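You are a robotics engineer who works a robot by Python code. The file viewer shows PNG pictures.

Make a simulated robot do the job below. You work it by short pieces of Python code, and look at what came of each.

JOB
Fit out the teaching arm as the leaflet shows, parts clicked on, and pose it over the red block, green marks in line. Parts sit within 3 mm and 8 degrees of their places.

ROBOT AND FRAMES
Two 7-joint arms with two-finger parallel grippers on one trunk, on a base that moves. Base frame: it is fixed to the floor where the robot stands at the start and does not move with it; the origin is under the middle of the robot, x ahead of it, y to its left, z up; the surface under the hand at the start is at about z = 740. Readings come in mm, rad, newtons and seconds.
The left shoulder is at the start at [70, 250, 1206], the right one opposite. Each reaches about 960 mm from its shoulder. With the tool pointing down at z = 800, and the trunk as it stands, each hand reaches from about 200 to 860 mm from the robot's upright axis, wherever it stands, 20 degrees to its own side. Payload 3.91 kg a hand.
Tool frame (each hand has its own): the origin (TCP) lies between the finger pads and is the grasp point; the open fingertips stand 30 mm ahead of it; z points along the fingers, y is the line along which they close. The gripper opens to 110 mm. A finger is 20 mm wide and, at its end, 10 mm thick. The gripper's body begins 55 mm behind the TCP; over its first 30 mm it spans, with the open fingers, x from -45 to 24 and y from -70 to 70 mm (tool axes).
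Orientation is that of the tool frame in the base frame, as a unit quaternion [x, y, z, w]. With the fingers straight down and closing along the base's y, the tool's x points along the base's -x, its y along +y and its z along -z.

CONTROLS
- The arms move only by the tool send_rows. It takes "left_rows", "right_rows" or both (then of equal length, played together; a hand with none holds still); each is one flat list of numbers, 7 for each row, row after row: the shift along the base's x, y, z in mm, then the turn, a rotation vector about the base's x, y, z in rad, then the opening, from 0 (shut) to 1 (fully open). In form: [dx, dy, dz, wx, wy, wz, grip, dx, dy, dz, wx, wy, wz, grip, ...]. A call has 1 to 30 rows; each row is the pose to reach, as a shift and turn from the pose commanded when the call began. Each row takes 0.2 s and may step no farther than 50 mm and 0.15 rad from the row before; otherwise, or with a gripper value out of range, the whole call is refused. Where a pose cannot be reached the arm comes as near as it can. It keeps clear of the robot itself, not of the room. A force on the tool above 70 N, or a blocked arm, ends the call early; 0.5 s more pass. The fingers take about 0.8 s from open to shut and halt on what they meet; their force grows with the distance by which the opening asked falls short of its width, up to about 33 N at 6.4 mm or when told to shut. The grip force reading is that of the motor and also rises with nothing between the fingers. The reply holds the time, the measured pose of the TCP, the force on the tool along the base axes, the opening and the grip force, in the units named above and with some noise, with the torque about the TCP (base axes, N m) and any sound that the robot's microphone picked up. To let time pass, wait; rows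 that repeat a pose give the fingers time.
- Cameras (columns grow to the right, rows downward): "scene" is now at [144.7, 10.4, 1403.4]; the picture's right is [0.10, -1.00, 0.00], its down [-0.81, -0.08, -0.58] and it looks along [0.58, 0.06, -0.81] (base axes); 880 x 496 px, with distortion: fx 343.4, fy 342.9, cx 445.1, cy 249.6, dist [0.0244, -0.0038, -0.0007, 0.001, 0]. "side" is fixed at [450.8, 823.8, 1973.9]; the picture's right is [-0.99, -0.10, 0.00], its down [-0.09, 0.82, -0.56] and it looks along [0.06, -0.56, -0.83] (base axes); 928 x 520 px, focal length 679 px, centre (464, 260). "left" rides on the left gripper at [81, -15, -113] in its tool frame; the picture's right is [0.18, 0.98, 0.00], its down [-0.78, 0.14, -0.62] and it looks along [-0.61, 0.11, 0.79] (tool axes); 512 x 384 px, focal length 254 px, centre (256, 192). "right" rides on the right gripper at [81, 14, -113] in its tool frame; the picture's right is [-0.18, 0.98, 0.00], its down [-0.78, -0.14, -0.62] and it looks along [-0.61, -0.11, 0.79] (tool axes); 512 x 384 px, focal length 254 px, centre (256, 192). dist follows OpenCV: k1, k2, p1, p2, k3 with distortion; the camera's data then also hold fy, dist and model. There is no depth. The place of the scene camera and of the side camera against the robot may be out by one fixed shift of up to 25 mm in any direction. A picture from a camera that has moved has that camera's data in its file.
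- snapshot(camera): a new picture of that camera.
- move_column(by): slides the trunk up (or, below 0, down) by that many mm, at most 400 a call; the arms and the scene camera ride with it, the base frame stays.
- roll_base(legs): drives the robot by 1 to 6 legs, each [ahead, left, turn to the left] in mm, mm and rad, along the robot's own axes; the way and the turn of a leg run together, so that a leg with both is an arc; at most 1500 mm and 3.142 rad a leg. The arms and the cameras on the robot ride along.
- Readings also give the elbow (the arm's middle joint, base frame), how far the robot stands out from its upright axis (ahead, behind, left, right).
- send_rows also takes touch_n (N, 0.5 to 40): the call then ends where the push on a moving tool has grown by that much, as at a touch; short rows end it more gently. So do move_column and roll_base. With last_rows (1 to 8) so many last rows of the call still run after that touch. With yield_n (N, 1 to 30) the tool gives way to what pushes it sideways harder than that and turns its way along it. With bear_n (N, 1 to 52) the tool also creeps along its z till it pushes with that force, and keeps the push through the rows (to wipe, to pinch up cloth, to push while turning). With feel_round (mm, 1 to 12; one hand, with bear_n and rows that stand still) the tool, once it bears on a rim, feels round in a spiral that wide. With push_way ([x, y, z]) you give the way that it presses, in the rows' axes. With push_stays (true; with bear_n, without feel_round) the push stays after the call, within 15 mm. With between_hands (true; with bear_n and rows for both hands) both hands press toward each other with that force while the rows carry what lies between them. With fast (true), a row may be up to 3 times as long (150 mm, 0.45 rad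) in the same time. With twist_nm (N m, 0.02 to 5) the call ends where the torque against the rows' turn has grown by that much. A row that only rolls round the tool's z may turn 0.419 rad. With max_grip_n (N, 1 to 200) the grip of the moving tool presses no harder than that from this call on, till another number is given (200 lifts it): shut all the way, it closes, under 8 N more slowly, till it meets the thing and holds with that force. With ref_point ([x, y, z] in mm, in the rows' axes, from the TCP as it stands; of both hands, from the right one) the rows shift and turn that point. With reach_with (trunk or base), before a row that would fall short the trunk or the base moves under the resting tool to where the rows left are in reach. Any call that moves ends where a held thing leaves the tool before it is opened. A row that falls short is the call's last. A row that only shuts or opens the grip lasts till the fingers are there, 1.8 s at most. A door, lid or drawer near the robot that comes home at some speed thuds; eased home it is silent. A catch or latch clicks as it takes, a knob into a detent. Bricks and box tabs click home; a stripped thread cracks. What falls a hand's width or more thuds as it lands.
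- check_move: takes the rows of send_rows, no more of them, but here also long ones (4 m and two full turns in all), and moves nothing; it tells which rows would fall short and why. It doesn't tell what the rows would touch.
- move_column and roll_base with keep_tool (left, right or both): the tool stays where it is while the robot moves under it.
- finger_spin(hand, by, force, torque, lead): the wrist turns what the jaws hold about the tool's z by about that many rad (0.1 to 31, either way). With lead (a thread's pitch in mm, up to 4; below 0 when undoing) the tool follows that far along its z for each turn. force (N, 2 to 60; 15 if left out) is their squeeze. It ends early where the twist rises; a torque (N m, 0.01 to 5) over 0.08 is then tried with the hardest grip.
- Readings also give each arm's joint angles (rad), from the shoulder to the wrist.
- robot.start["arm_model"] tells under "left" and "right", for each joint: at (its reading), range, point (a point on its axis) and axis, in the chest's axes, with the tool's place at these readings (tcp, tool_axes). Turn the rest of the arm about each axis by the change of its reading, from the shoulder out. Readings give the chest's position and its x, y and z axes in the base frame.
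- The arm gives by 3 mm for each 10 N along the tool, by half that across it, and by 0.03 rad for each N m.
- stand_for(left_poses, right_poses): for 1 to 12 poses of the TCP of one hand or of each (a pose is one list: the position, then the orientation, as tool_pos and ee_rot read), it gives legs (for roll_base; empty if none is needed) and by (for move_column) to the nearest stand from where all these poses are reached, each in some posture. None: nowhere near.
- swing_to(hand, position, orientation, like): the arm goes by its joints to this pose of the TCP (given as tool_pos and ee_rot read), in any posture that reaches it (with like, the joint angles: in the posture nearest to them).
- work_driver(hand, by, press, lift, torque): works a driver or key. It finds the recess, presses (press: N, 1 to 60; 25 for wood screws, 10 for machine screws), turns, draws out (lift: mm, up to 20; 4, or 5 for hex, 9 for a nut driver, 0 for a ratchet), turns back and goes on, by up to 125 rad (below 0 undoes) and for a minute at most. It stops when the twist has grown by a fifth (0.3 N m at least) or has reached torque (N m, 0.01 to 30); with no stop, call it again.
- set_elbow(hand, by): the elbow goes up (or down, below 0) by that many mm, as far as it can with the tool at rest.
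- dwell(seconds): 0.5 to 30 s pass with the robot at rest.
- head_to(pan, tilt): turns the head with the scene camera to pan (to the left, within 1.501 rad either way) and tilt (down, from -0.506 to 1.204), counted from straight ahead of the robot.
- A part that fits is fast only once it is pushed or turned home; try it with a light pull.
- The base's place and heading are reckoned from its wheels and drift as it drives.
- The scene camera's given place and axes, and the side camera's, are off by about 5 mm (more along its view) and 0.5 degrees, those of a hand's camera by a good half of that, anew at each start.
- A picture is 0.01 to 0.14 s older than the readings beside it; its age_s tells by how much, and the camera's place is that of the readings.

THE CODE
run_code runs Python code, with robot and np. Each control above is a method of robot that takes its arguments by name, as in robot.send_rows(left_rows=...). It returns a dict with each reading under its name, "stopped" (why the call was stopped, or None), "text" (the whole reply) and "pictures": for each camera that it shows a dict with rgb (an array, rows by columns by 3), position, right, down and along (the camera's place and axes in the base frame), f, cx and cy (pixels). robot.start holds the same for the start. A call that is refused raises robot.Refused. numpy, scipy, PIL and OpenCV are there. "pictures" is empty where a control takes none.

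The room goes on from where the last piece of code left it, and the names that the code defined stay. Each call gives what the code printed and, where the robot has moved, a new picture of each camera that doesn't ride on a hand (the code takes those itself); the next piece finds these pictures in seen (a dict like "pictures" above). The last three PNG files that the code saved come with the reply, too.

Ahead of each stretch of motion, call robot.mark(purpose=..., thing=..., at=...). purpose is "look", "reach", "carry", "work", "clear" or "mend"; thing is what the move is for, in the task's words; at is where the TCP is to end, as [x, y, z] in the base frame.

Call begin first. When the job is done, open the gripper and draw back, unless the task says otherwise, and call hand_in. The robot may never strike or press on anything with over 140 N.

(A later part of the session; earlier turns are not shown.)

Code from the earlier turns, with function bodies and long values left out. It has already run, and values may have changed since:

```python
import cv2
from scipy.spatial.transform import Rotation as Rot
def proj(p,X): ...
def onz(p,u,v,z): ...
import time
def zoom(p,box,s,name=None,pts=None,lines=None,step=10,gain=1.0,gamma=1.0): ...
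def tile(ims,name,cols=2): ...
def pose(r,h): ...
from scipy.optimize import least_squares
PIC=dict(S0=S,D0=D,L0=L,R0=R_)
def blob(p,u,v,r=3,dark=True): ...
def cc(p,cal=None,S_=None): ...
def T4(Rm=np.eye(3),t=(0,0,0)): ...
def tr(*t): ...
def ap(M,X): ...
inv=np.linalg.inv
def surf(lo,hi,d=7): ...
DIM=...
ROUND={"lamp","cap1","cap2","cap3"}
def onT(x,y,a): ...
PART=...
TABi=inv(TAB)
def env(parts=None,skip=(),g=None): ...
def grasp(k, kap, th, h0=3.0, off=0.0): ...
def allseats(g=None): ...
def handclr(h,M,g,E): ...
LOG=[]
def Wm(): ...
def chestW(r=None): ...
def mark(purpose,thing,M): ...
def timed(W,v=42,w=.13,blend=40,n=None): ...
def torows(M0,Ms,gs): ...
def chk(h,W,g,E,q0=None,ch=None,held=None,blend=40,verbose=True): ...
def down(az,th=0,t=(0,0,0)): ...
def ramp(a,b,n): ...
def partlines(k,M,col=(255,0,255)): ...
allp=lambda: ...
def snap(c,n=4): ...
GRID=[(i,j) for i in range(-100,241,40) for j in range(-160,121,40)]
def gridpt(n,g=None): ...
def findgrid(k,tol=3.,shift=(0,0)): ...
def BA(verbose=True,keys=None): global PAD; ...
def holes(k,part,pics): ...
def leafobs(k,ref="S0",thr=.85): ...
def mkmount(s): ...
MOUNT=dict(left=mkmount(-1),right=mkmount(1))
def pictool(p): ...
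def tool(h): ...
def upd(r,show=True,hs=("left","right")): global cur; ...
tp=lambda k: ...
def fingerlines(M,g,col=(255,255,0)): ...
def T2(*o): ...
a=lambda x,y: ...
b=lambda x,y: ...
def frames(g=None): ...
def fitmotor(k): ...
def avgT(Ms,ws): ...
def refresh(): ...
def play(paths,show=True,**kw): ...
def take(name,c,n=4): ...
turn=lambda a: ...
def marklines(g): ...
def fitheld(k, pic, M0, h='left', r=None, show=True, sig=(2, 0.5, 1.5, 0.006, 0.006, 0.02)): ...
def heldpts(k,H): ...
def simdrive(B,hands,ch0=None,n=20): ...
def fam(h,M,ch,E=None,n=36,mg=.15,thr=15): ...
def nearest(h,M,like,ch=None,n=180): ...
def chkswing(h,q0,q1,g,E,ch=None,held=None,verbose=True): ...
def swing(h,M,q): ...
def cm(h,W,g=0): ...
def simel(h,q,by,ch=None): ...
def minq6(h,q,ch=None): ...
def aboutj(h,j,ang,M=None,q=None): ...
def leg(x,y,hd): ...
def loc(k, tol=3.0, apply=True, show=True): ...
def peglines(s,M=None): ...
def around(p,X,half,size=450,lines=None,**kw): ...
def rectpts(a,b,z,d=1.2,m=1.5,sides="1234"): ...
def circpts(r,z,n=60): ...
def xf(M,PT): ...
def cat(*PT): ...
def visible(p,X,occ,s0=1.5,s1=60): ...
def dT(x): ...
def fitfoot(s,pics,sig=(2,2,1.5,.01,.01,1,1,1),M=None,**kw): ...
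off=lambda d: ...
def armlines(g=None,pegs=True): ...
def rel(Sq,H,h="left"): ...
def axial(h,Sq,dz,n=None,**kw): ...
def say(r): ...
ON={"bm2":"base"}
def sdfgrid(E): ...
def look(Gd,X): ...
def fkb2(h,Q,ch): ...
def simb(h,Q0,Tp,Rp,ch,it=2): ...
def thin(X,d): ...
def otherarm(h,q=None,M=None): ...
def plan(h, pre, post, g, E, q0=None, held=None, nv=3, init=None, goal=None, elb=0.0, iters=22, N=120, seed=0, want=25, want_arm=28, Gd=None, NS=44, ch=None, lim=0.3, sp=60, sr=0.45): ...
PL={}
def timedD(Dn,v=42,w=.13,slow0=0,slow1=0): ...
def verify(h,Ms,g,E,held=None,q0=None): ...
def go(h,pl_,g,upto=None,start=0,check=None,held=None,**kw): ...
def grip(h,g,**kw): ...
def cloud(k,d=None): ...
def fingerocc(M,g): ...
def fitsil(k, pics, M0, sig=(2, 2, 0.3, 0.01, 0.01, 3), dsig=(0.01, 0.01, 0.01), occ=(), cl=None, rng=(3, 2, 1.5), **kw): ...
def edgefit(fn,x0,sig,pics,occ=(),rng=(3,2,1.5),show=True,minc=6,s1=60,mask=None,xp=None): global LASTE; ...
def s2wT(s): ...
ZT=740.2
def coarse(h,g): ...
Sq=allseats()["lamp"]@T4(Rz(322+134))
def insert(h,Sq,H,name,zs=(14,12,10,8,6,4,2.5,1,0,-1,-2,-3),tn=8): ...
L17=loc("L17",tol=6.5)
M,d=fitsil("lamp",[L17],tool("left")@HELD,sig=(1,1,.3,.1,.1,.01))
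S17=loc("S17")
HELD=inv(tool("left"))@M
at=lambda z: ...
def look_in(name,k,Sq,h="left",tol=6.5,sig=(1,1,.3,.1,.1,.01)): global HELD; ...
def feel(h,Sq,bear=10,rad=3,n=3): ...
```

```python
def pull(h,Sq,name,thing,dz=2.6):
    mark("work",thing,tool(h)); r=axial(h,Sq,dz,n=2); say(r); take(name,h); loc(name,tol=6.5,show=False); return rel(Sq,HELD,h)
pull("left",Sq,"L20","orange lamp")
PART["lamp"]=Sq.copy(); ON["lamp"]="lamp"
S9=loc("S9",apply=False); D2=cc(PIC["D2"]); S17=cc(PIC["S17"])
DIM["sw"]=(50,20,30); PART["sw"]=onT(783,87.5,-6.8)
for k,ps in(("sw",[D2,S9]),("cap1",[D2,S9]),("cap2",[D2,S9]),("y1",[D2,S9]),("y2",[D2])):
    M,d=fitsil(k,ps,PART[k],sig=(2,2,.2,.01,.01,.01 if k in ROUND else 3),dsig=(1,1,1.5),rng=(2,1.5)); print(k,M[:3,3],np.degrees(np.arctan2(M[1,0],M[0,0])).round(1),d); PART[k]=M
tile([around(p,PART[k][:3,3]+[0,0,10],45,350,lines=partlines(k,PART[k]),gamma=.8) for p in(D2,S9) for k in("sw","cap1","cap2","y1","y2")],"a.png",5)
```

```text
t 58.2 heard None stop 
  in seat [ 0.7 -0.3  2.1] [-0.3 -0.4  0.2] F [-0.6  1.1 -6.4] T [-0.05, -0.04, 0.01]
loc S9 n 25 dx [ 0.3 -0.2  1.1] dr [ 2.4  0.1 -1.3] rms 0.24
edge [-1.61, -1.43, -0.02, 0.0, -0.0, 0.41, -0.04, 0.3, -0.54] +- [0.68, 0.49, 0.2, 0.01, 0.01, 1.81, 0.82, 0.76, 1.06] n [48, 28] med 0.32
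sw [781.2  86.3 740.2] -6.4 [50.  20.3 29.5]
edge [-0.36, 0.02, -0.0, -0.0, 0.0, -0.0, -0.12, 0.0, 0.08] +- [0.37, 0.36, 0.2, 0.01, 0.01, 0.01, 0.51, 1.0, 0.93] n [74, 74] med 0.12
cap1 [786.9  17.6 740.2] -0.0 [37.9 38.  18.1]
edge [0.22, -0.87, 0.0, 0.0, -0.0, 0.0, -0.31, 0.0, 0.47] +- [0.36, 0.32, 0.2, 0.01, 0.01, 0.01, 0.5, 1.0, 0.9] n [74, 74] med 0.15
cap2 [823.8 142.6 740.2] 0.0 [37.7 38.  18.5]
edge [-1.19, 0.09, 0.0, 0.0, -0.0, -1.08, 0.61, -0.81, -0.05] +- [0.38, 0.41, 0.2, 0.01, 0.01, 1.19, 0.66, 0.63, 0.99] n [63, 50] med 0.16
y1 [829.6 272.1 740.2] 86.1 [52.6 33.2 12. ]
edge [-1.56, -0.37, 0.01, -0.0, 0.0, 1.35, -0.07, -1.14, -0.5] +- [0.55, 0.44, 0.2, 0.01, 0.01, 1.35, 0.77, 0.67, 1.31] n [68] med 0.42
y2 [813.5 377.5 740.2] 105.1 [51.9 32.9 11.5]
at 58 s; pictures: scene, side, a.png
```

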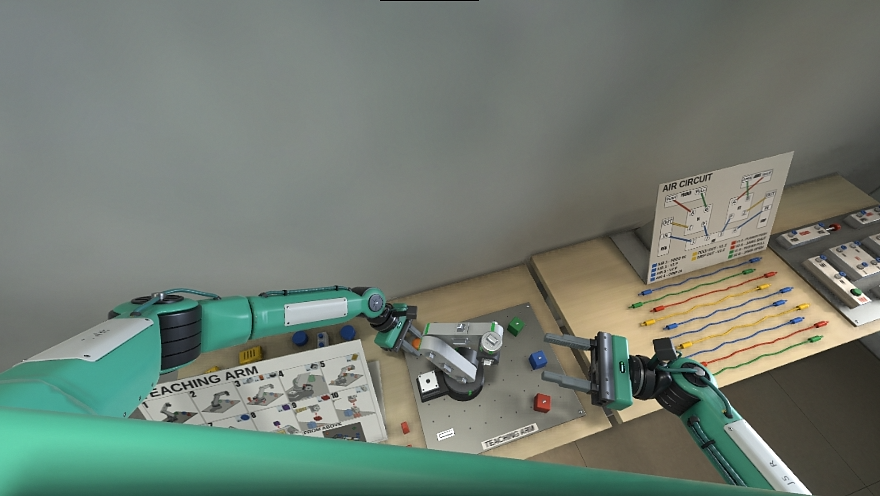

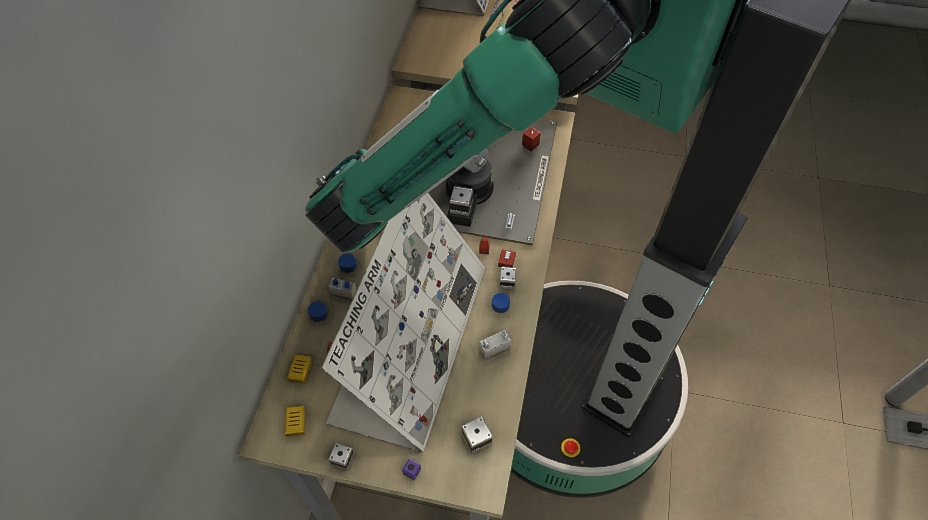

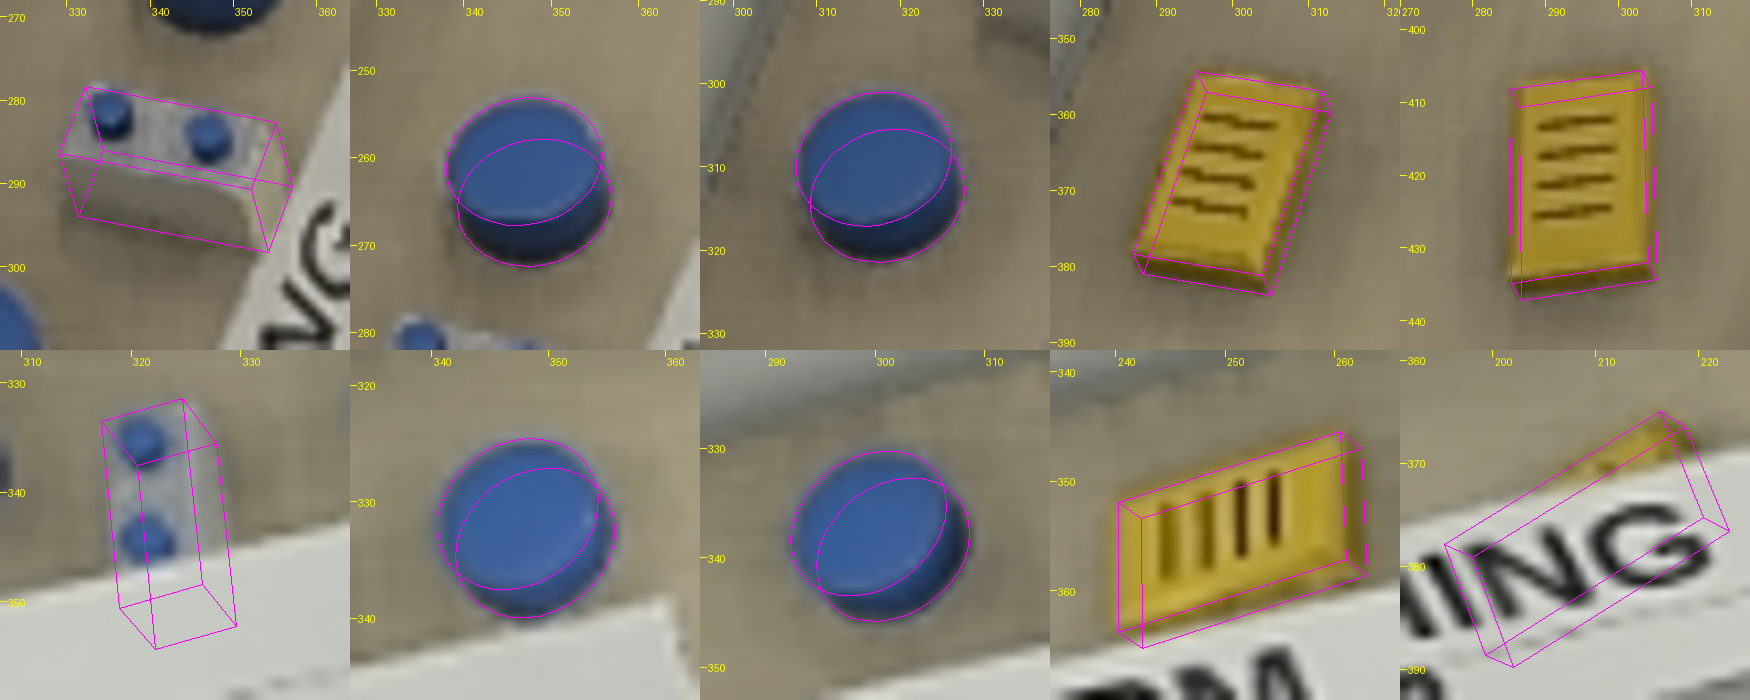

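```python
DIM["sw"]=(50,20,30); St=allseats(); M0=tool("left")
def envL(skip=()): E=env(skip=skip); E.update(otherarm("left")); return E
E=envL(("sw",)); Gd=sdfgrid(E)
th=10; Gp=grasp("sw",180,th,h0=9); Mp=PART["sw"]@Gp; print(handclr("left",Mp,38,E))
p1=plan("left",[M0,M0@tr(0,0,-45)],[Mp@tr(0,0,-55),Mp],40,E,Gd=Gd,init=dict(via=[(710,-90,870),(745,-30,870),(765,50,860)]),iters=30,want=28,want_arm=32,sp=30,sr=.3)
hp=ap(inv(Gp),surf((-25,-10,0),(25,10,38),5))
for k2 in(180,0):
    Mq=St["sw"]@grasp("sw",k2,th,h0=9); print(k2,handclr("left",Mq,34,envL(("sw","peg_sw"))))
    PL[k2]=plan("left",[Mp,tr(-5,0,45)@Mp],[tr(0,0,60)@Mq,tr(0,0,14)@Mq],22,E,Gd=Gd,q0=p1["Q"][-1],held=hp,init=dict(via=[(730,40,1080),(560,-40,1120),(450,-110,1000)]),iters=30,want=28,want_arm=32)
```

```text
((19.6, 'cap1'), (39.1, 'leaf'))
{'c': 11.8, 'hand': 1, 'short': 4, 'arm': 10, 'armend': 23, 'self': 276, 'lim': 0.59, 'j': 3, 'err': 0.6, 'Lq': 2.0, 'Lt': 380, 'La': 1.3, 'minq6': 0.62} elbow by 0 q [0.83, 0.79, -1.98, 1.37, 0.7, -0.62, 1.64]
180 ((54.0, 'tur'), (30.8, 'bm2'))
{'c': 21.7, 'hand': -1, 'short': 26, 'arm': 12, 'armend': 63, 'self': 155, 'lim': 0.31, 'j': 4, 'err': 1.1, 'Lq': 2.7, 'Lt': 720, 'La': 1.6, 'minq6': 0.66} elbow by 0 q [0.84, 0.23, -2.26, 1.64, 0.44, -0.88, 0.91]
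0 ((46.6, 'tur'), (21.3, 'peg_shm'))
{'c': 25.8, 'hand': -1, 'short': 26, 'arm': 12, 'armend': 36, 'self': 80, 'lim': 0.22, 'j': 2, 'err': 2.0, 'Lq': 5.4, 'Lt': 733, 'La': 2.8, 'minq6': 0.26} elbow by 0 q [-0.2, -0.04, -0.71, 1.5, -0.23, -1.52, 2.71]
at 58 s; pictures: none, as the robot has not moved
```

```python
print(fam("left",Mp,chestW(),E,n=72,thr=22).shape)
t0=time.time()
p1=plan("left",[M0,M0@tr(0,0,-45)],[Mp@tr(0,0,-45),Mp],40,E,Gd=Gd,init=dict(via=[(710,-90,850),(745,-30,850),(765,50,850)]),iters=40,want=28,want_arm=30,sp=25,sr=.2,elb=.6)
Mq=St["sw"]@grasp("sw",180,th,h0=9)
p2=plan("left",[Mp,tr(-5,0,40)@Mp],[tr(0,0,60)@Mq,tr(0,0,14)@Mq],22,E,Gd=Gd,q0=p1["Q"][-1],held=hp,nv=4,init=dict(via=[(760,-20,850),(745,-70,1020),(600,-70,1150),(450,-110,1020)]),iters=40,want=28,want_arm=30,sp=30,sr=.25)
print(time.time()-t0)
```

```text
[ 719.  292. 1277.] [ 0.9  0.8 -2.   1.4  0.7 -0.6  1.7] 24 295
   [ 730.  278. 1287.] [ 0.9  0.8 -2.1  1.4  0.7 -0.6  1.7] 25 294
   [ 740.  263. 1295.] [ 1.   0.7 -2.2  1.4  0.7 -0.5  1.8] 26 291
   [ 748.  247. 1303.] [ 1.   0.7 -2.3  1.4  0.7 -0.5  1.9] 26 289
   [ 719.  292. 1277.] [ 0.9  0.8 -2.   1.4 -2.4  0.6 -1.5] 24 295
   [ 730.  278. 1287.] [ 0.9  0.8 -2.1  1.4 -2.4  0.6 -1.4] 25 294
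   [ 740.  263. 1295.] [ 1.   0.7 -2.2  1.4 -2.5  0.5 -1.3] 26 291
   [ 748.  247. 1303.] [ 1.   0.7 -2.3  1.4 -2.5  0.5 -1.2] 26 289
(8, 7)
{'c': 11.5, 'hand': 7, 'short': 4, 'arm': 9, 'armend': 23, 'self': 286, 'lim': 0.59, 'j': 3, 'err': 0.6, 'Lq': 1.9, 'Lt': 366, 'La': 1.3, 'minq6': 0.62} elbow by 0 q [0.83, 0.79, -1.97, 1.37, 0.7, -0.62, 1.64]
{'c': 13.0, 'hand': 12, 'short': 4, 'arm': 12, 'armend': 64, 'self': 186, 'lim': 0.3, 'j': 3, 'err': 1.0, 'Lq': 2.8, 'Lt': 711, 'La': 1.8, 'minq6': 0.66} elbow by 0 q [0.84, 0.23, -2.27, 1.64, 0.44, -0.87, 0.92]
24.21979594230652
at 58 s; pictures: none, as the robot has not moved
```

```python
th=4; Gp=grasp("sw",180,th,h0=10); Mp=PART["sw"]@Gp; hp=ap(inv(Gp),surf((-25,-10,0),(25,10,38),5)); print(handclr("left",Mp,38,E),handclr("left",tr(0,0,38)@Mp,38,E))
p1=plan("left",[M0,M0@tr(0,0,-45)],[tr(0,0,38)@Mp,Mp],40,E,Gd=Gd,init=dict(via=[(710,-90,850),(745,-30,850),(765,50,840)]),iters=40,want=25,want_arm=28,sp=25,sr=.2)
Mq=St["sw"]@grasp("sw",180,th,h0=10)
p2=plan("left",[Mp,tr(0,0,32)@Mp],[tr(0,0,60)@Mq,tr(0,0,14)@Mq],22,E,Gd=Gd,q0=p1["Q"][-1],held=hp,nv=4,init=dict(via=[(760,-20,850),(745,-70,1020),(600,-70,1150),(450,-110,1020)]),iters=40,want=25,want_arm=28,sp=30,sr=.25)
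verify("left",timedD(p1["Ms"])[2:],40,E); verify("left",timedD(p2["Ms"])[2:-1],22,E,hp,q0=p1["Q"][-1])
```

```text
((19.7, 'cap1'), (39.2, 'wall')) ((37.0, 'cap1'), (24.7, 'leaf'))
{'c': 4.7, 'hand': 16, 'short': 3, 'arm': 28, 'armend': 33, 'self': 286, 'lim': 0.62, 'j': 3, 'err': 0.6, 'Lq': 1.8, 'Lt': 335, 'La': 1.2, 'minq6': 0.62} elbow by 0 q [0.84, 0.78, -1.95, 1.33, 0.95, -0.62, 1.4]
{'c': 5.9, 'hand': 25, 'short': 0, 'arm': 28, 'armend': 52, 'self': 201, 'lim': 0.3, 'j': 3, 'err': 0.5, 'Lq': 2.4, 'Lt': 660, 'La': 1.7, 'minq6': 0.65} elbow by 0 q [0.86, 0.18, -2.27, 1.61, 0.59, -0.94, 0.85]
verify n 12 fing (10.0, 'table', 11) body (24.5, 'wall', 7) held None arm 28 7 miss 0.1 q [0.85, 0.78, -1.96, 1.33, 0.95, -0.61, 1.4]
verify n 18 fing (25.2, 'peg_sw', 17) body (18.8, 'leaf', 9) held (14.2, 'peg_sw', 17) arm 28 0 miss 0.2 q [0.87, 0.19, -2.26, 1.64, 0.59, -0.96, 0.86]
at 58 s; pictures: none, as the robot has not moved
```

```python
mark("clear","orange lamp",p1["Ms"][3]); grip("left",42)
mark("reach","switch box",Mp); go("left",p1,42,v=34)
L21=take("L21","left")
M,d=fitsil("sw",[L21],PART["sw"],sig=(2,2,.3,.01,.01,3),dsig=(1,1,1)); print(d)
zoom(L21,(90,20,430,250),4,"a.png",lines=partlines("sw",M)+partlines("cap1",PART["cap1"])+partlines("cap2",PART["cap2"]),step=20,gamma=.8);
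```

```text
grip left 42.4 0.0 F [0.0, -1.1, -0.6] T [0.0, -0.02, -0.01] None None
t 62.9 stop None {} pos [781.2  86.7 820.6] err [2.236, 0.004] F [1.0, -0.4, 0.2] w 42.4 
  q [0.89, 0.86, -1.94, 1.48, 0.92, -0.69, 1.43] pred [0.89, 0.85, -1.94, 1.46, 0.93, -0.68, 1.42]
edge [1.38, 0.56, 0.0, -0.0, -0.0, -2.46, -1.02, 1.41, -0.43] +- [0.34, 0.1, 0.3, 0.01, 0.01, 0.3, 0.55, 0.2, 0.73] n [156] med 0.16
[49.  21.4 29.6]
at 63 s; pictures: scene, side, a.png
```

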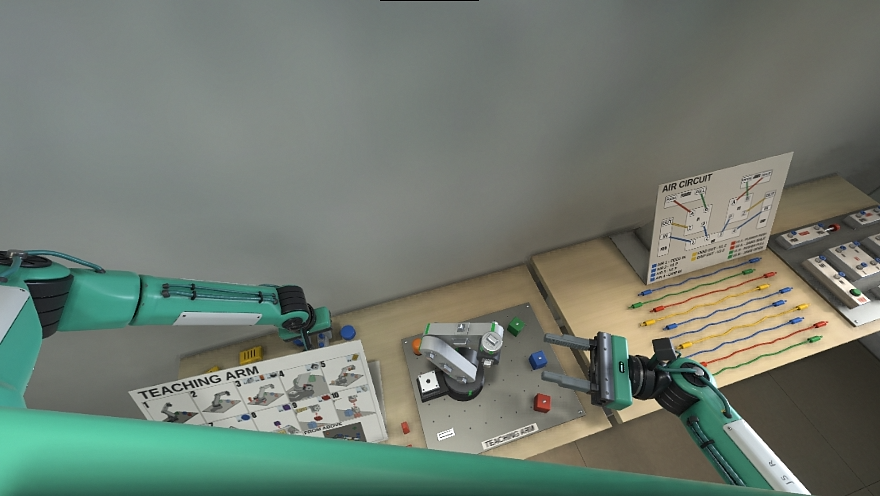

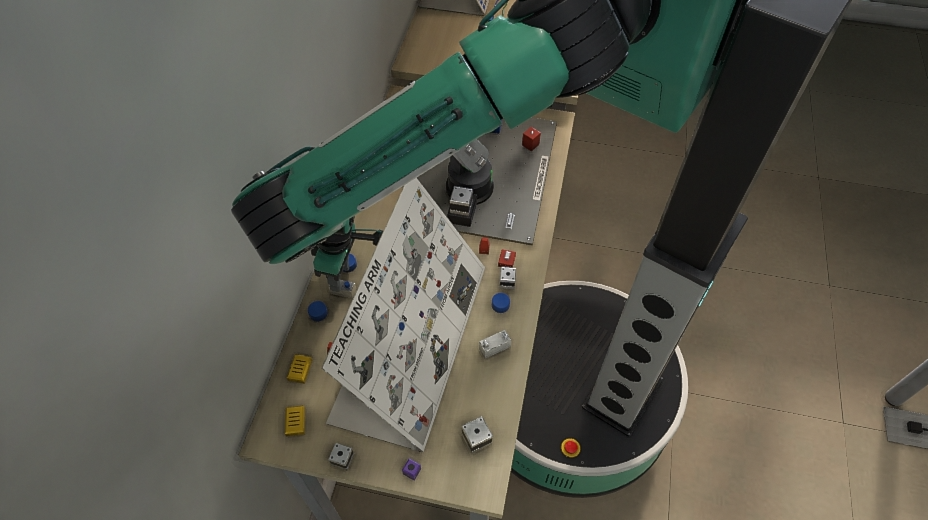

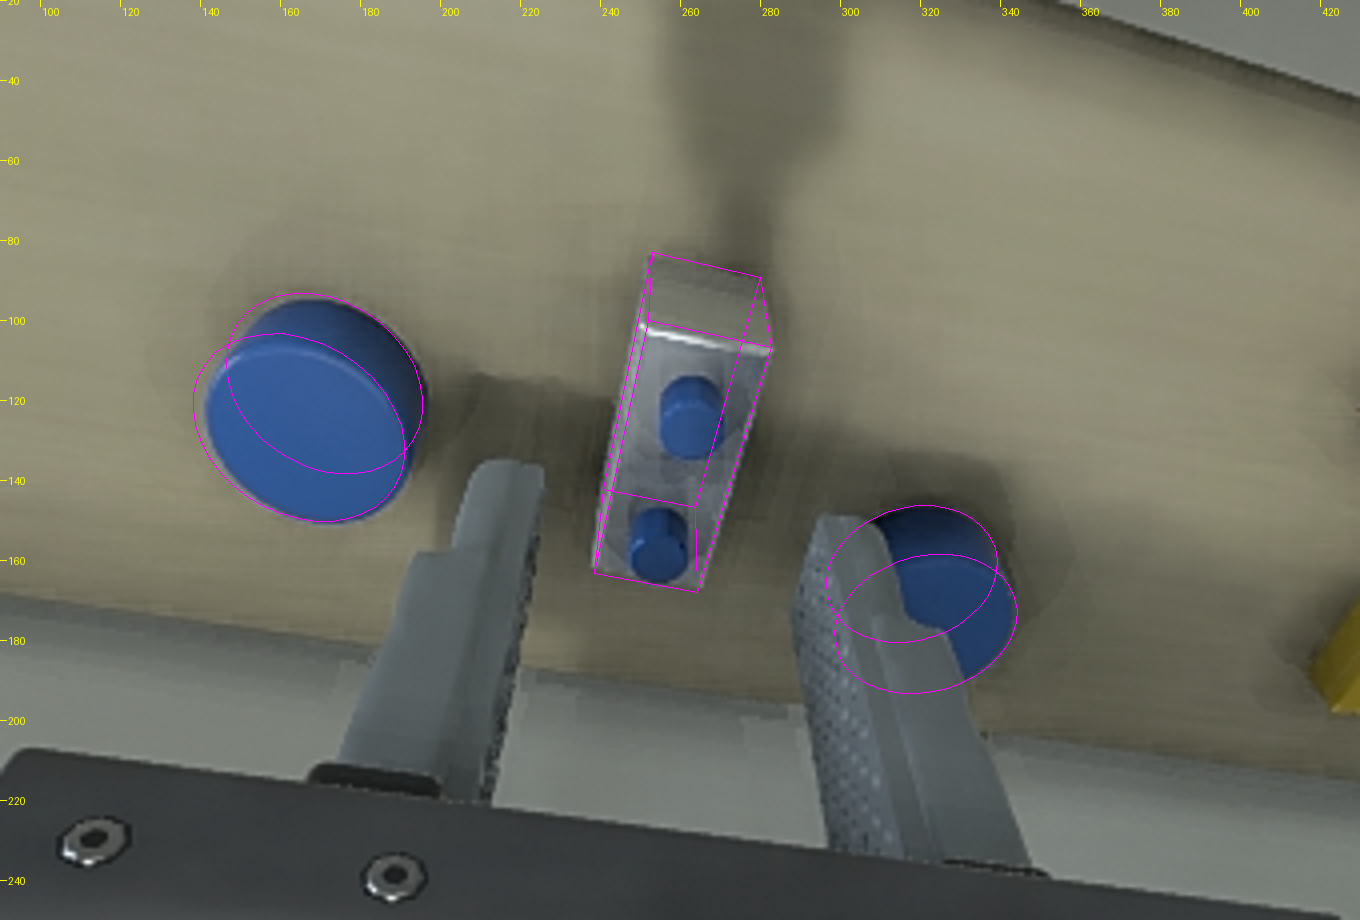

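```python
DIM["sw"]=(49.5,21.5,30); PART["sw"]=M; Mp=M@Gp
print("table edge",[ap(TABi,onz(L21,u,v,ZT))[0].round(1) for u,v in((100,169),(225,187),(400,211))])
play(dict(left=(timed([tool("left"),tr(0,0,18)@Mp,Mp],v=18),38)),show=False); grip("left",0)
L22=take("L22","left"); M,d=fitsil("sw",[L22],PART["sw"],sig=(2,2,.3,.1,.1,2),dsig=(.5,.5,.5)); HELD=inv(tool("left"))@M; print(d,HELD[:3,3],inv(Gp)[:3,3])
around(L22,M[:3,3]+[0,0,25],45,700,name="a.png",lines=partlines("sw",M));
```

```text
table edge [np.float64(844.6), np.float64(845.6), np.float64(845.4)]
grip left 21.4 32.7 F [-0.6, -0.1, 0.0] T [0.0, -0.01, 0.05] None None
edge [0.94, 0.8, 0.01, -0.0, -0.0, -1.35, -0.03, 0.16, -0.15] +- [0.29, 0.14, 0.29, 0.1, 0.1, 0.36, 0.41, 0.2, 0.39] n [109] med 0.27
[49.5 21.7 29.9] [-0.  -0.1 40.3] [ 1.5  0.  40.6]
at 65 s; pictures: scene, side, a.png
```

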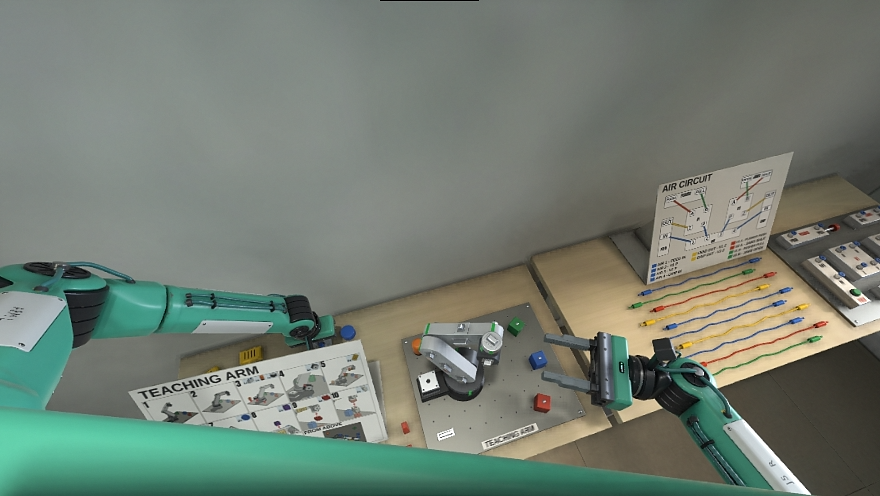

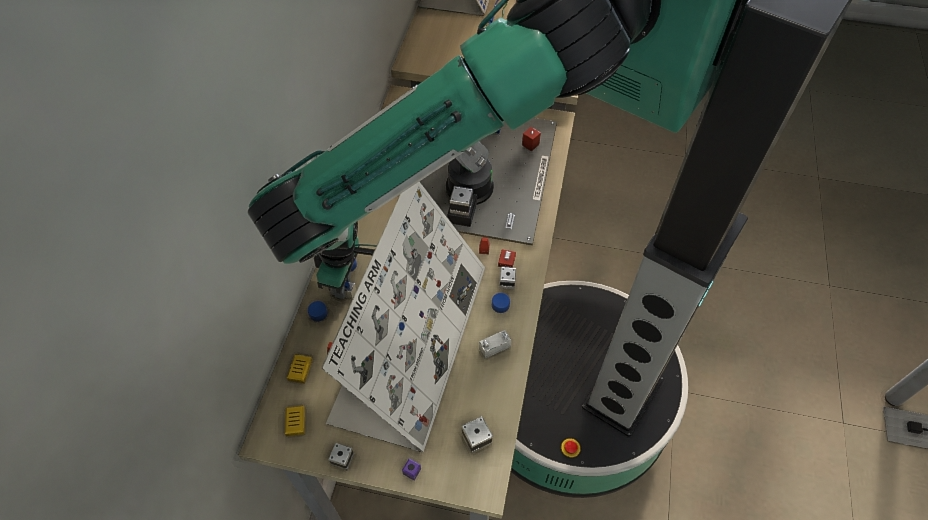

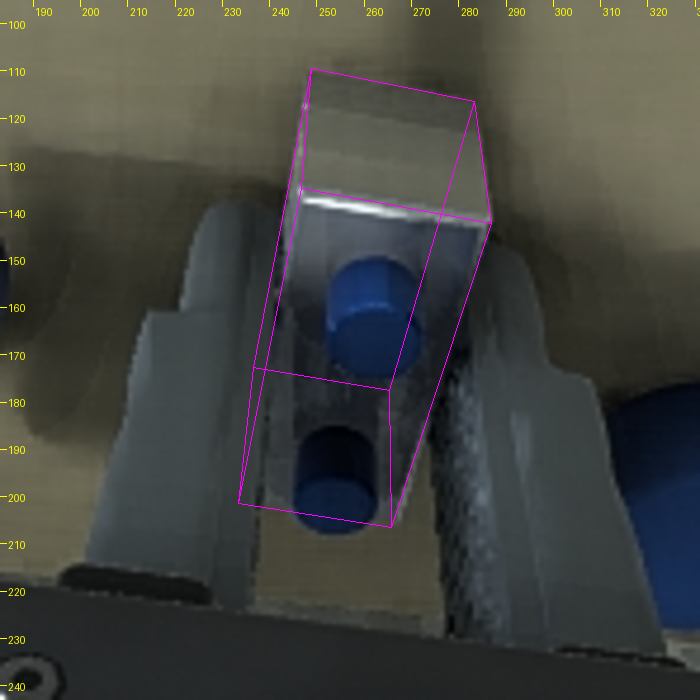

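```python
def inhand(k,p,H0,h="left",sx=2,sz=.5,sp=.3,dsig=(.01,.01,.01),**kw):
    # pose in the tool frame, kept square to the pads and centred between them
    Mt=s2wT(p["stand"])@p["T"][h]; ay=np.abs(H0[:3,:3].T@[0,1,0]); along_x=ay[1]>.7
    if k in ROUND: sig=(sx/2,sx/2,sz,.1,.1,.01)
    else: sig=(sx,.3,sz,.1,sp,.15) if along_x else (.3,sx,sz,sp,.1,.15)
    M,d=fitsil(k,[p],Mt@H0,sig=sig,dsig=dsig,**kw); H=inv(Mt)@M; print("held",H[:3,3],"was",H0[:3,3],"dim",d); return H
HELD=inhand("sw",L22,tr(-1.2,0,-.3)@inv(Gp),dsig=(.5,.3,.3))
Sq=allseats()["sw"]; Mq=Sq@inv(HELD); M0=tool("left"); hp=ap(HELD,surf((-25,-11,0),(25,11,38),5))
p2=plan("left",[M0,tr(0,0,32)@M0],[tr(0,0,50)@Mq,tr(0,0,15)@Mq],22,E,Gd=Gd,held=hp,nv=4,init=dict(via=[(760,-20,850),(745,-70,1020),(600,-70,1150),(450,-110,1020)]),iters=45,want=30,want_arm=28,sp=30,sr=.25)
verify("left",timedD(p2["Ms"],v=20)[3:-1],22,E,hp)
```

```text
edge [0.36, 0.21, 0.11, -0.0, -0.01, -0.04, -0.02, 0.16, -0.05] +- [0.34, 0.11, 0.45, 0.1, 0.29, 0.14, 0.38, 0.18, 0.27] n [94] med 0.19
held [-0.   0.2 40.2] was [ 0.3  0.  40.3] dim [49.5 21.7 29.9]
{'c': 7.9, 'hand': 25, 'short': 5, 'arm': 28, 'armend': 53, 'self': 180, 'lim': 0.31, 'j': 3, 'err': 0.7, 'Lq': 2.4, 'Lt': 705, 'La': 1.6, 'minq6': 0.64} elbow by 0 q [0.85, 0.18, -2.26, 1.61, 0.59, -0.95, 0.85]
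verify n 34 fing (20.6, 'peg_sw', 33) body (23.2, 'leaf', 21) held (10.0, 'peg_sw', 33) arm 28 3 miss 0.2 q [0.86, 0.19, -2.26, 1.63, 0.59, -0.95, 0.85]
at 65 s; pictures: none, as the robot has not moved
```

```python
mark("carry","switch box",Mq); go("left",p2,0,upto=len(p2["Ms"]),v=36)
take("L23","left"); L23=loc("L23",tol=6); HELD=inhand("sw",L23,HELD,sx=1); rel(Sq,HELD)
zoom(L23,(90,20,430,250),3.6,"a.png",lines=partlines("sw",tool("left")@HELD)+armlines(),step=20,gamma=.8);
```

```text
t 70.1 stop None {} pos [ 445.5 -130.4  802.1] err [0.434, 0.003] F [1.2, -0.1, 0.1] w 21.4 
  q [0.79, 0.23, -2.17, 1.62, 0.55, -1.0, 0.77] pred [0.85, 0.18, -2.26, 1.61, 0.59, -0.95, 0.85]
loc L23 n 3 dx [-0.5 -0.1 -0.8] dr [ 0.1 -0.1 -0.3] rms 0.19
edge [-0.12, 0.02, -0.14, 0.01, 0.01, -0.04, -0.0, 0.0, -0.0] +- [0.26, 0.12, 0.39, 0.1, 0.29, 0.14, 0.01, 0.01, 0.01] n [95] med 0.27
held [ 0.1  0.2 40.4] was [-0.   0.2 40.2] dim [49.5 21.5 30. ]
  in seat [-0.4 -0.8 15.3] [0.  0.1 0.1] F [-0.   1.2  0.1] T [-0.06, -0.01, 0.02]
at 70 s; pictures: scene, side, a.png
```

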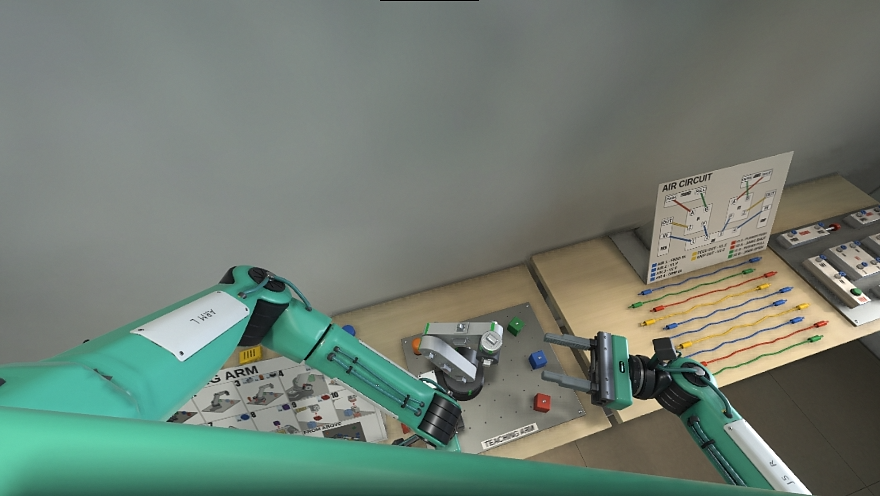

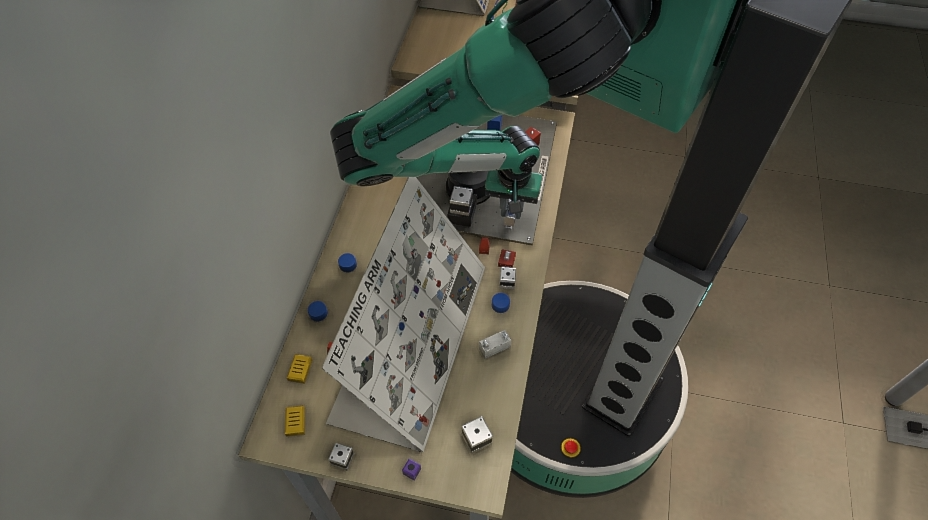

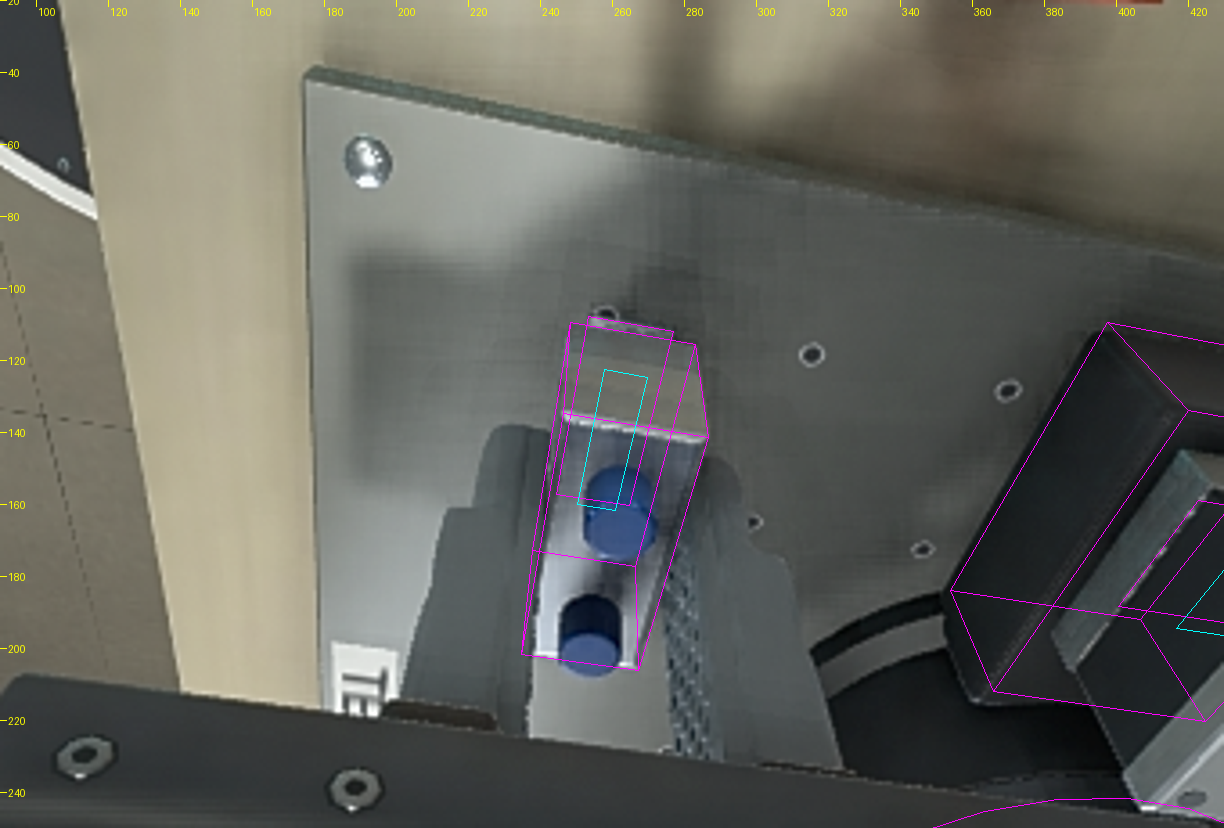

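```python
def press(h,Sq,thing,name,z0=12.,bear=9,rad=2.5,useloc=True):
    at=lambda z:Sq@tr(0,0,z)@inv(HELD); mark("work",thing,at(1)); zc=(inv(Sq)@tool(h)@HELD)[2,3]
    play({h:([at(z) for z in np.linspace(zc,z0,3)[1:]],None)},show=False); r=feel(h,Sq,bear,rad,n=2)
    take(name,h)
    if useloc: loc(name,tol=6.5,show=False)
    rel(Sq,HELD,h); return r
r=press("left",Sq,"switch box","L24")
if r.get("heard"): pull("left",Sq,"L25","switch box")
```

```text
{'left_mean force': [-0.93, 1.43, 6.13], 'right_mean force': [0.05, -0.04, 0.05], 'the left tool went since the first touch': [0.2, 0.1, -4.1], 'heard': 'snap', 'stopped in row 2 (left hand)': 'it sank and bears again, or is held from two sides; the commanded pose is now the measured one'} 77.7 stopped in row 2 (left hand): it sank and bears again, or is held from two sides; the commanded pose is now the measured one
  in seat [-0.8  1.7  2.2] [-0.3  0.4 -0.3] F [ 1.6 -0.3 -3. ] T [-0.05, -0.04, -0.05]
t 78.3 heard None stop 
  in seat [-0.7  1.   3.9] [-0.3  0.4 -0.3] F [ 2.3 -2.4 -8.8] T [-0.09, -0.03, -0.01]
at 78 s; pictures: scene, side
```

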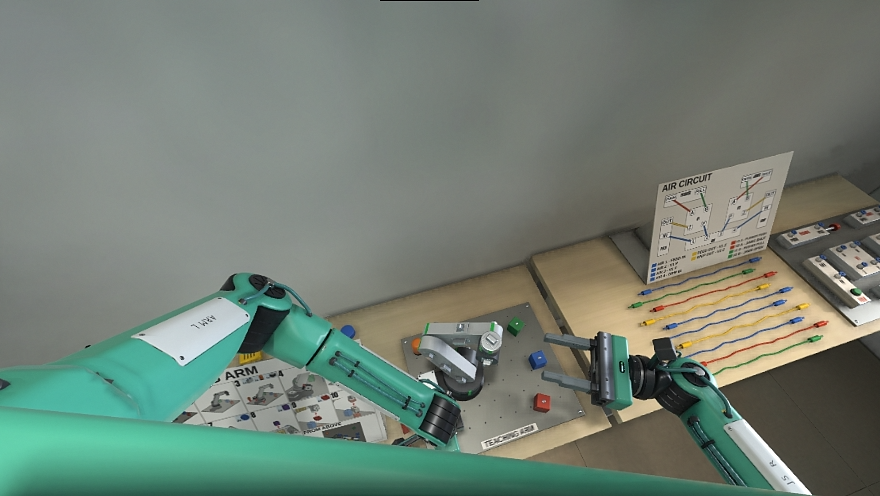

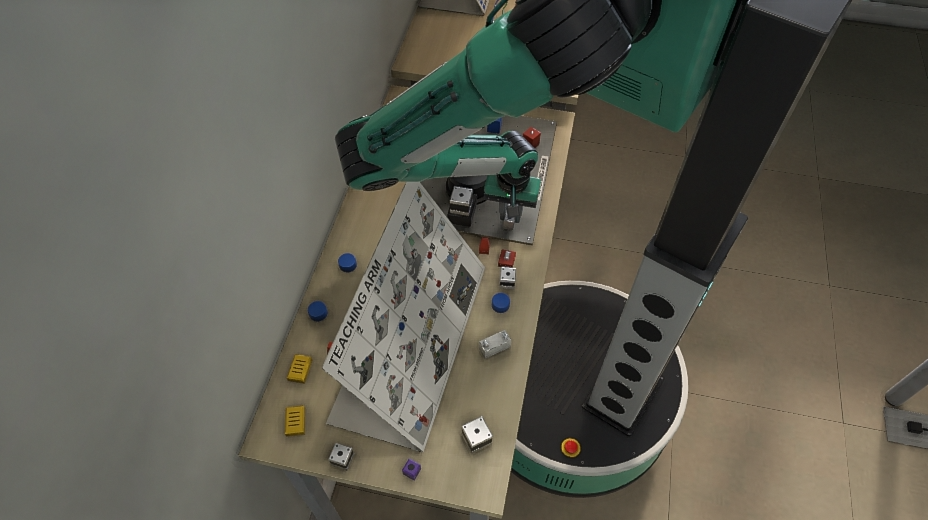

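```python
def findgrid(k,tol=3.,shift=(0,0)):
    p=cc(PIC[k]); g=p["rgb"].astype(np.float32).mean(2); H,W=g.shape; out=[]
    for i,j in GRID:
        X=gridpt(f"g_{i}_{j}"); z=(X-p["position"])@p["along"]
        if z<50: continue
        u,v=proj(p,X)[0]+shift; s=p["f"]/z; r=max(2.,1.3+1.8*s); r2=r+(1 if s>.9 else 0)
        m=int(r2+4); n=int(np.ceil(tol))
        if not(m+n<u<W-m-n and m+n<v<H-m-n): continue
        w=g[int(v)-n-6:int(v)+n+7,int(u)-n-6:int(u)+n+7]
        if w.shape!=(2*n+13,2*n+13): continue
        sub=(cv2.GaussianBlur(w,(0,0),max(.7,.8*s))-cv2.GaussianBlur(w,(0,0),max(1.4,1.8*s)))[6:-6,6:-6]; a,b=np.unravel_index(sub.argmin(),sub.shape)
        u1,v1=int(u)-n+b+.5,int(v)-n+a+.5
        yy,xx=np.mgrid[int(v1)-m+1:int(v1)+m,int(u1)-m+1:int(u1)+m]; rr=np.hypot(xx+.5-u1,yy+.5-v1); Wd=g[yy,xx]; ring=(rr>r2)&(rr<r2+2)
        A_=np.c_[np.ones(ring.sum()),xx[ring],yy[ring]]; co=np.linalg.lstsq(A_,Wd[ring],rcond=None)[0]; sd_=(Wd[ring]-A_@co).std(); bg=Wd[ring].mean(); con=bg-g[int(v1),int(u1)]
        rgb=p["rgb"][yy,xx][ring].mean(0)
        if con>max(5*sd_,.12*bg) and np.ptp(rgb)<.22*bg+4:
            uu,vv=blob(p,u1,v1,r)
            if np.hypot(uu-u,vv-v)<tol: out.append((k,f"g_{i}_{j}",uu,vv,.25 if s>.7 else .4))
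    return out
loc("L24",tol=6.5); rel(Sq,HELD); loc("L25",tol=6.5); rel(Sq,HELD)
PART["sw"]=Sq@tr(0,0,1); ON["sw"]="sw"; DIM["sw"]=(49.5,21.5,38)
St=allseats(); M0=tool("left"); E=envL(("bm1",)); Gd=sdfgrid(E); PL={}
Mq=St["shm"]@grasp("bm1",0,0,h0=14); print(handclr("left",Mq,54,envL(("bm1","peg_shm"))))
for kp in(90,180):
    Gp=grasp("bm1",kp,0,h0=14); Mp=PART["bm1"]@Gp; print("--",kp,handclr("left",Mp,60,E))
    p1=plan("left",[M0,tr(0,0,40)@M0],[tr(0,0,45)@Mp,Mp],50,E,Gd=Gd,init=dict(via=[(430,-20,880),(420,150,880),(440,300,880)]),iters=18)
    p2=plan("left",[Mp,tr(0,0,50)@Mp],[Mq@tr(0,0,-60),Mq@tr(0,0,-16)],42,E,Gd=Gd,q0=p1["Q"][-1],held=heldpts("bm1",inv(Gp)),init=dict(via=[(440,250,890),(410,100,900),(400,-50,890)]),iters=25)
    PL[kp]=(p1,p2)
```

```text
loc L24 n 3 dx [-1.5 -0.5  0.2] dr [ 0.4 -0.7 -0.6] rms 0.05
  in seat [-0.9  0.   1.7] [-0.3  0.4 -0.3] F [ 2.3 -2.4 -8.8] T [-0.09, -0.03, -0.01]
loc L25 n 3 dx [-0.9 -1.4  0.9] dr [ 0.8 -1.  -0.8] rms 0.08
  in seat [-1.1 -0.2  2.2] [-0.4  0.4 -0.3] F [ 2.3 -2.4 -8.8] T [-0.09, -0.03, -0.01]
((12.1, 'tur'), (20.2, 'sw'))
-- 90 ((49.7, 'leaf'), (67.3, 'leaf'))
{'c': 4.6, 'hand': 19, 'short': 0, 'arm': 55, 'armend': 134, 'self': 198, 'lim': 0.38, 'j': 3, 'err': 0.7, 'Lq': 2.2, 'Lt': 584, 'La': 0.7, 'minq6': 0.5} elbow by 0 q [0.34, 1.16, -2.12, 1.65, -0.34, -0.5, 1.58]
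{'c': 7.1, 'hand': 28, 'short': 0, 'arm': 63, 'armend': 63, 'self': 52, 'lim': 0.3, 'j': 6, 'err': 0.9, 'Lq': 3.6, 'Lt': 603, 'La': 2.9, 'minq6': 0.52} elbow by 0 q [0.27, 0.18, -1.92, 1.19, -1.29, -1.64, -0.41]
-- 180 ((51.5, 'leaf'), (69.5, 'leaf'))
{'c': 6.4, 'hand': 19, 'short': 0, 'arm': 55, 'armend': 131, 'self': 210, 'lim': 0.3, 'j': 7, 'err': 0.5, 'Lq': 3.2, 'Lt': 587, 'La': 2.3, 'minq6': 0.45} elbow by 0 q [-0.18, 1.2, -1.42, 1.65, -0.1, -0.45, 2.68]
{'c': 7.2, 'hand': 29, 'short': 0, 'arm': 63, 'armend': 63, 'self': 59, 'lim': 0.3, 'j': 7, 'err': 1.6, 'Lq': 3.9, 'Lt': 602, 'La': 2.7, 'minq6': 0.03} elbow by 0 q [-0.01, 0.21, -1.45, 1.19, 1.45, 1.35, 2.7]
at 78 s; pictures: none, as the robot has not moved
```

```python
p1,p2=PL[90]; Gp=grasp("bm1",90,0,h0=14); Mp=PART["bm1"]@Gp
verify("left",timedD(p1["Ms"],v=25)[2:],50,E)
mark("clear","switch box",p1["Ms"][3]); grip("left",34)
mark("reach","big motor",Mp); go("left",p1,(34,60))
L26=take("L26","left")
def fitheld(k,pic,M0,h="left",r=None,show=True,sig=(2,.5,1.5,.006,.006,.02)):
    p=cc(PIC[pic]); d={"b":16.,"s":11.}[k[0]]; loc_=np.array([[a_*d,b_*d,DIM[k][2]+.5] for a_,b_ in[(0,0),(1,1),(1,-1),(-1,-1),(-1,1)]])
    z=(ap(M0,loc_[0])-p["position"])@p["along"]; s=p["f"]/z; q0=proj(p,ap(M0,loc_)); c=np.array(blob(p,*q0[0],8*s)); c=np.array(blob(p,*c,6.5*s))
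    oc=fingerocc(s2wT(p["stand"])@p["T"][h],p["w"][h]); ok=visible(p,ap(M0,loc_+[0,0,.5]),[lambda Y,f=f:f(Y)-2 for f in oc],s0=4,s1=120); ok[0]=True
    ob=np.array([c]+[blob(p,*(q+c-q0[0]),3.3*s) for q in q0[1:]])
    mk=lambda x:M0@T4(Rot.from_rotvec(x[3:]).as_matrix(),x[:3])
    def f(x):
        e=((proj(p,ap(mk(x),loc_))-ob)/.15)[ok].ravel(); return np.r_[np.sign(e)*np.sqrt(np.log1p(e*e/4)*4),x/np.array(sig)]
    s_=least_squares(f,np.zeros(6),x_scale=sig)
    if show: print("fit",k,s_.x[:3],np.degrees(s_.x[3:]),"ok",ok.astype(int),"res",np.abs(proj(p,ap(mk(s_.x),loc_))-ob)[ok].max().round(2))
    return mk(s_.x)
M=fitheld("bm1","L26",PART["bm1"],sig=(2,2,.8,.002,.002,.02)); PART["bm1"]=M; Mp=M@Gp
play(dict(left=(timed([tool("left"),tr(0,0,20)@Mp,Mp],v=20),60)),show=False); grip("left",0)
L27=take("L27","left"); M=fitheld("bm1","L27",PART["bm1"],sig=(2,2,1,.003,.003,.02)); HELD=inv(tool("left"))@M; print(HELD[:3,3],inv(Gp)[:3,3])
around(L27,M[:3,3]+[0,0,35],45,600,name="a.png",lines=partlines("bm1",M));
```

```text
verify n 24 fing (14.0, 'table', 23) body (39.6, 'peg_cv1', 0) held None arm 63 0 miss 0.0 q [0.34, 1.16, -2.12, 1.65, -0.34, -0.5, 1.58]
grip left 34.3 0.0 F [-0.1, -0.9, -0.2] T [0.02, 0.01, 0.01] None None
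t 83.9 stop None {} pos [476.4 373.3 831.9] err [3.909, 0.003] F [-0.2, -1.5, 1.0] w 59.4 
  q [0.35, 1.28, -2.09, 1.82, -0.3, -0.54, 1.47] pred [0.4, 1.26, -2.15, 1.8, -0.3, -0.53, 1.5]
fit bm1 [ 0.3 -1.  -1.5] [ 0.   0.  -0.1] ok [1 1 1 1 1] res 0.09
grip left 41.8 32.9 F [0.3, -1.5, -1.1] T [0.0, 0.01, -0.02] None None
fit bm1 [-1.3 -0.4  0.4] [ 0.  -0.1 -0.2] ok [1 1 1 1 1] res 0.14
[-0.6  0.2 43.9] [ 0.  0. 44.]
at 86 s; pictures: scene, side, a.png
```

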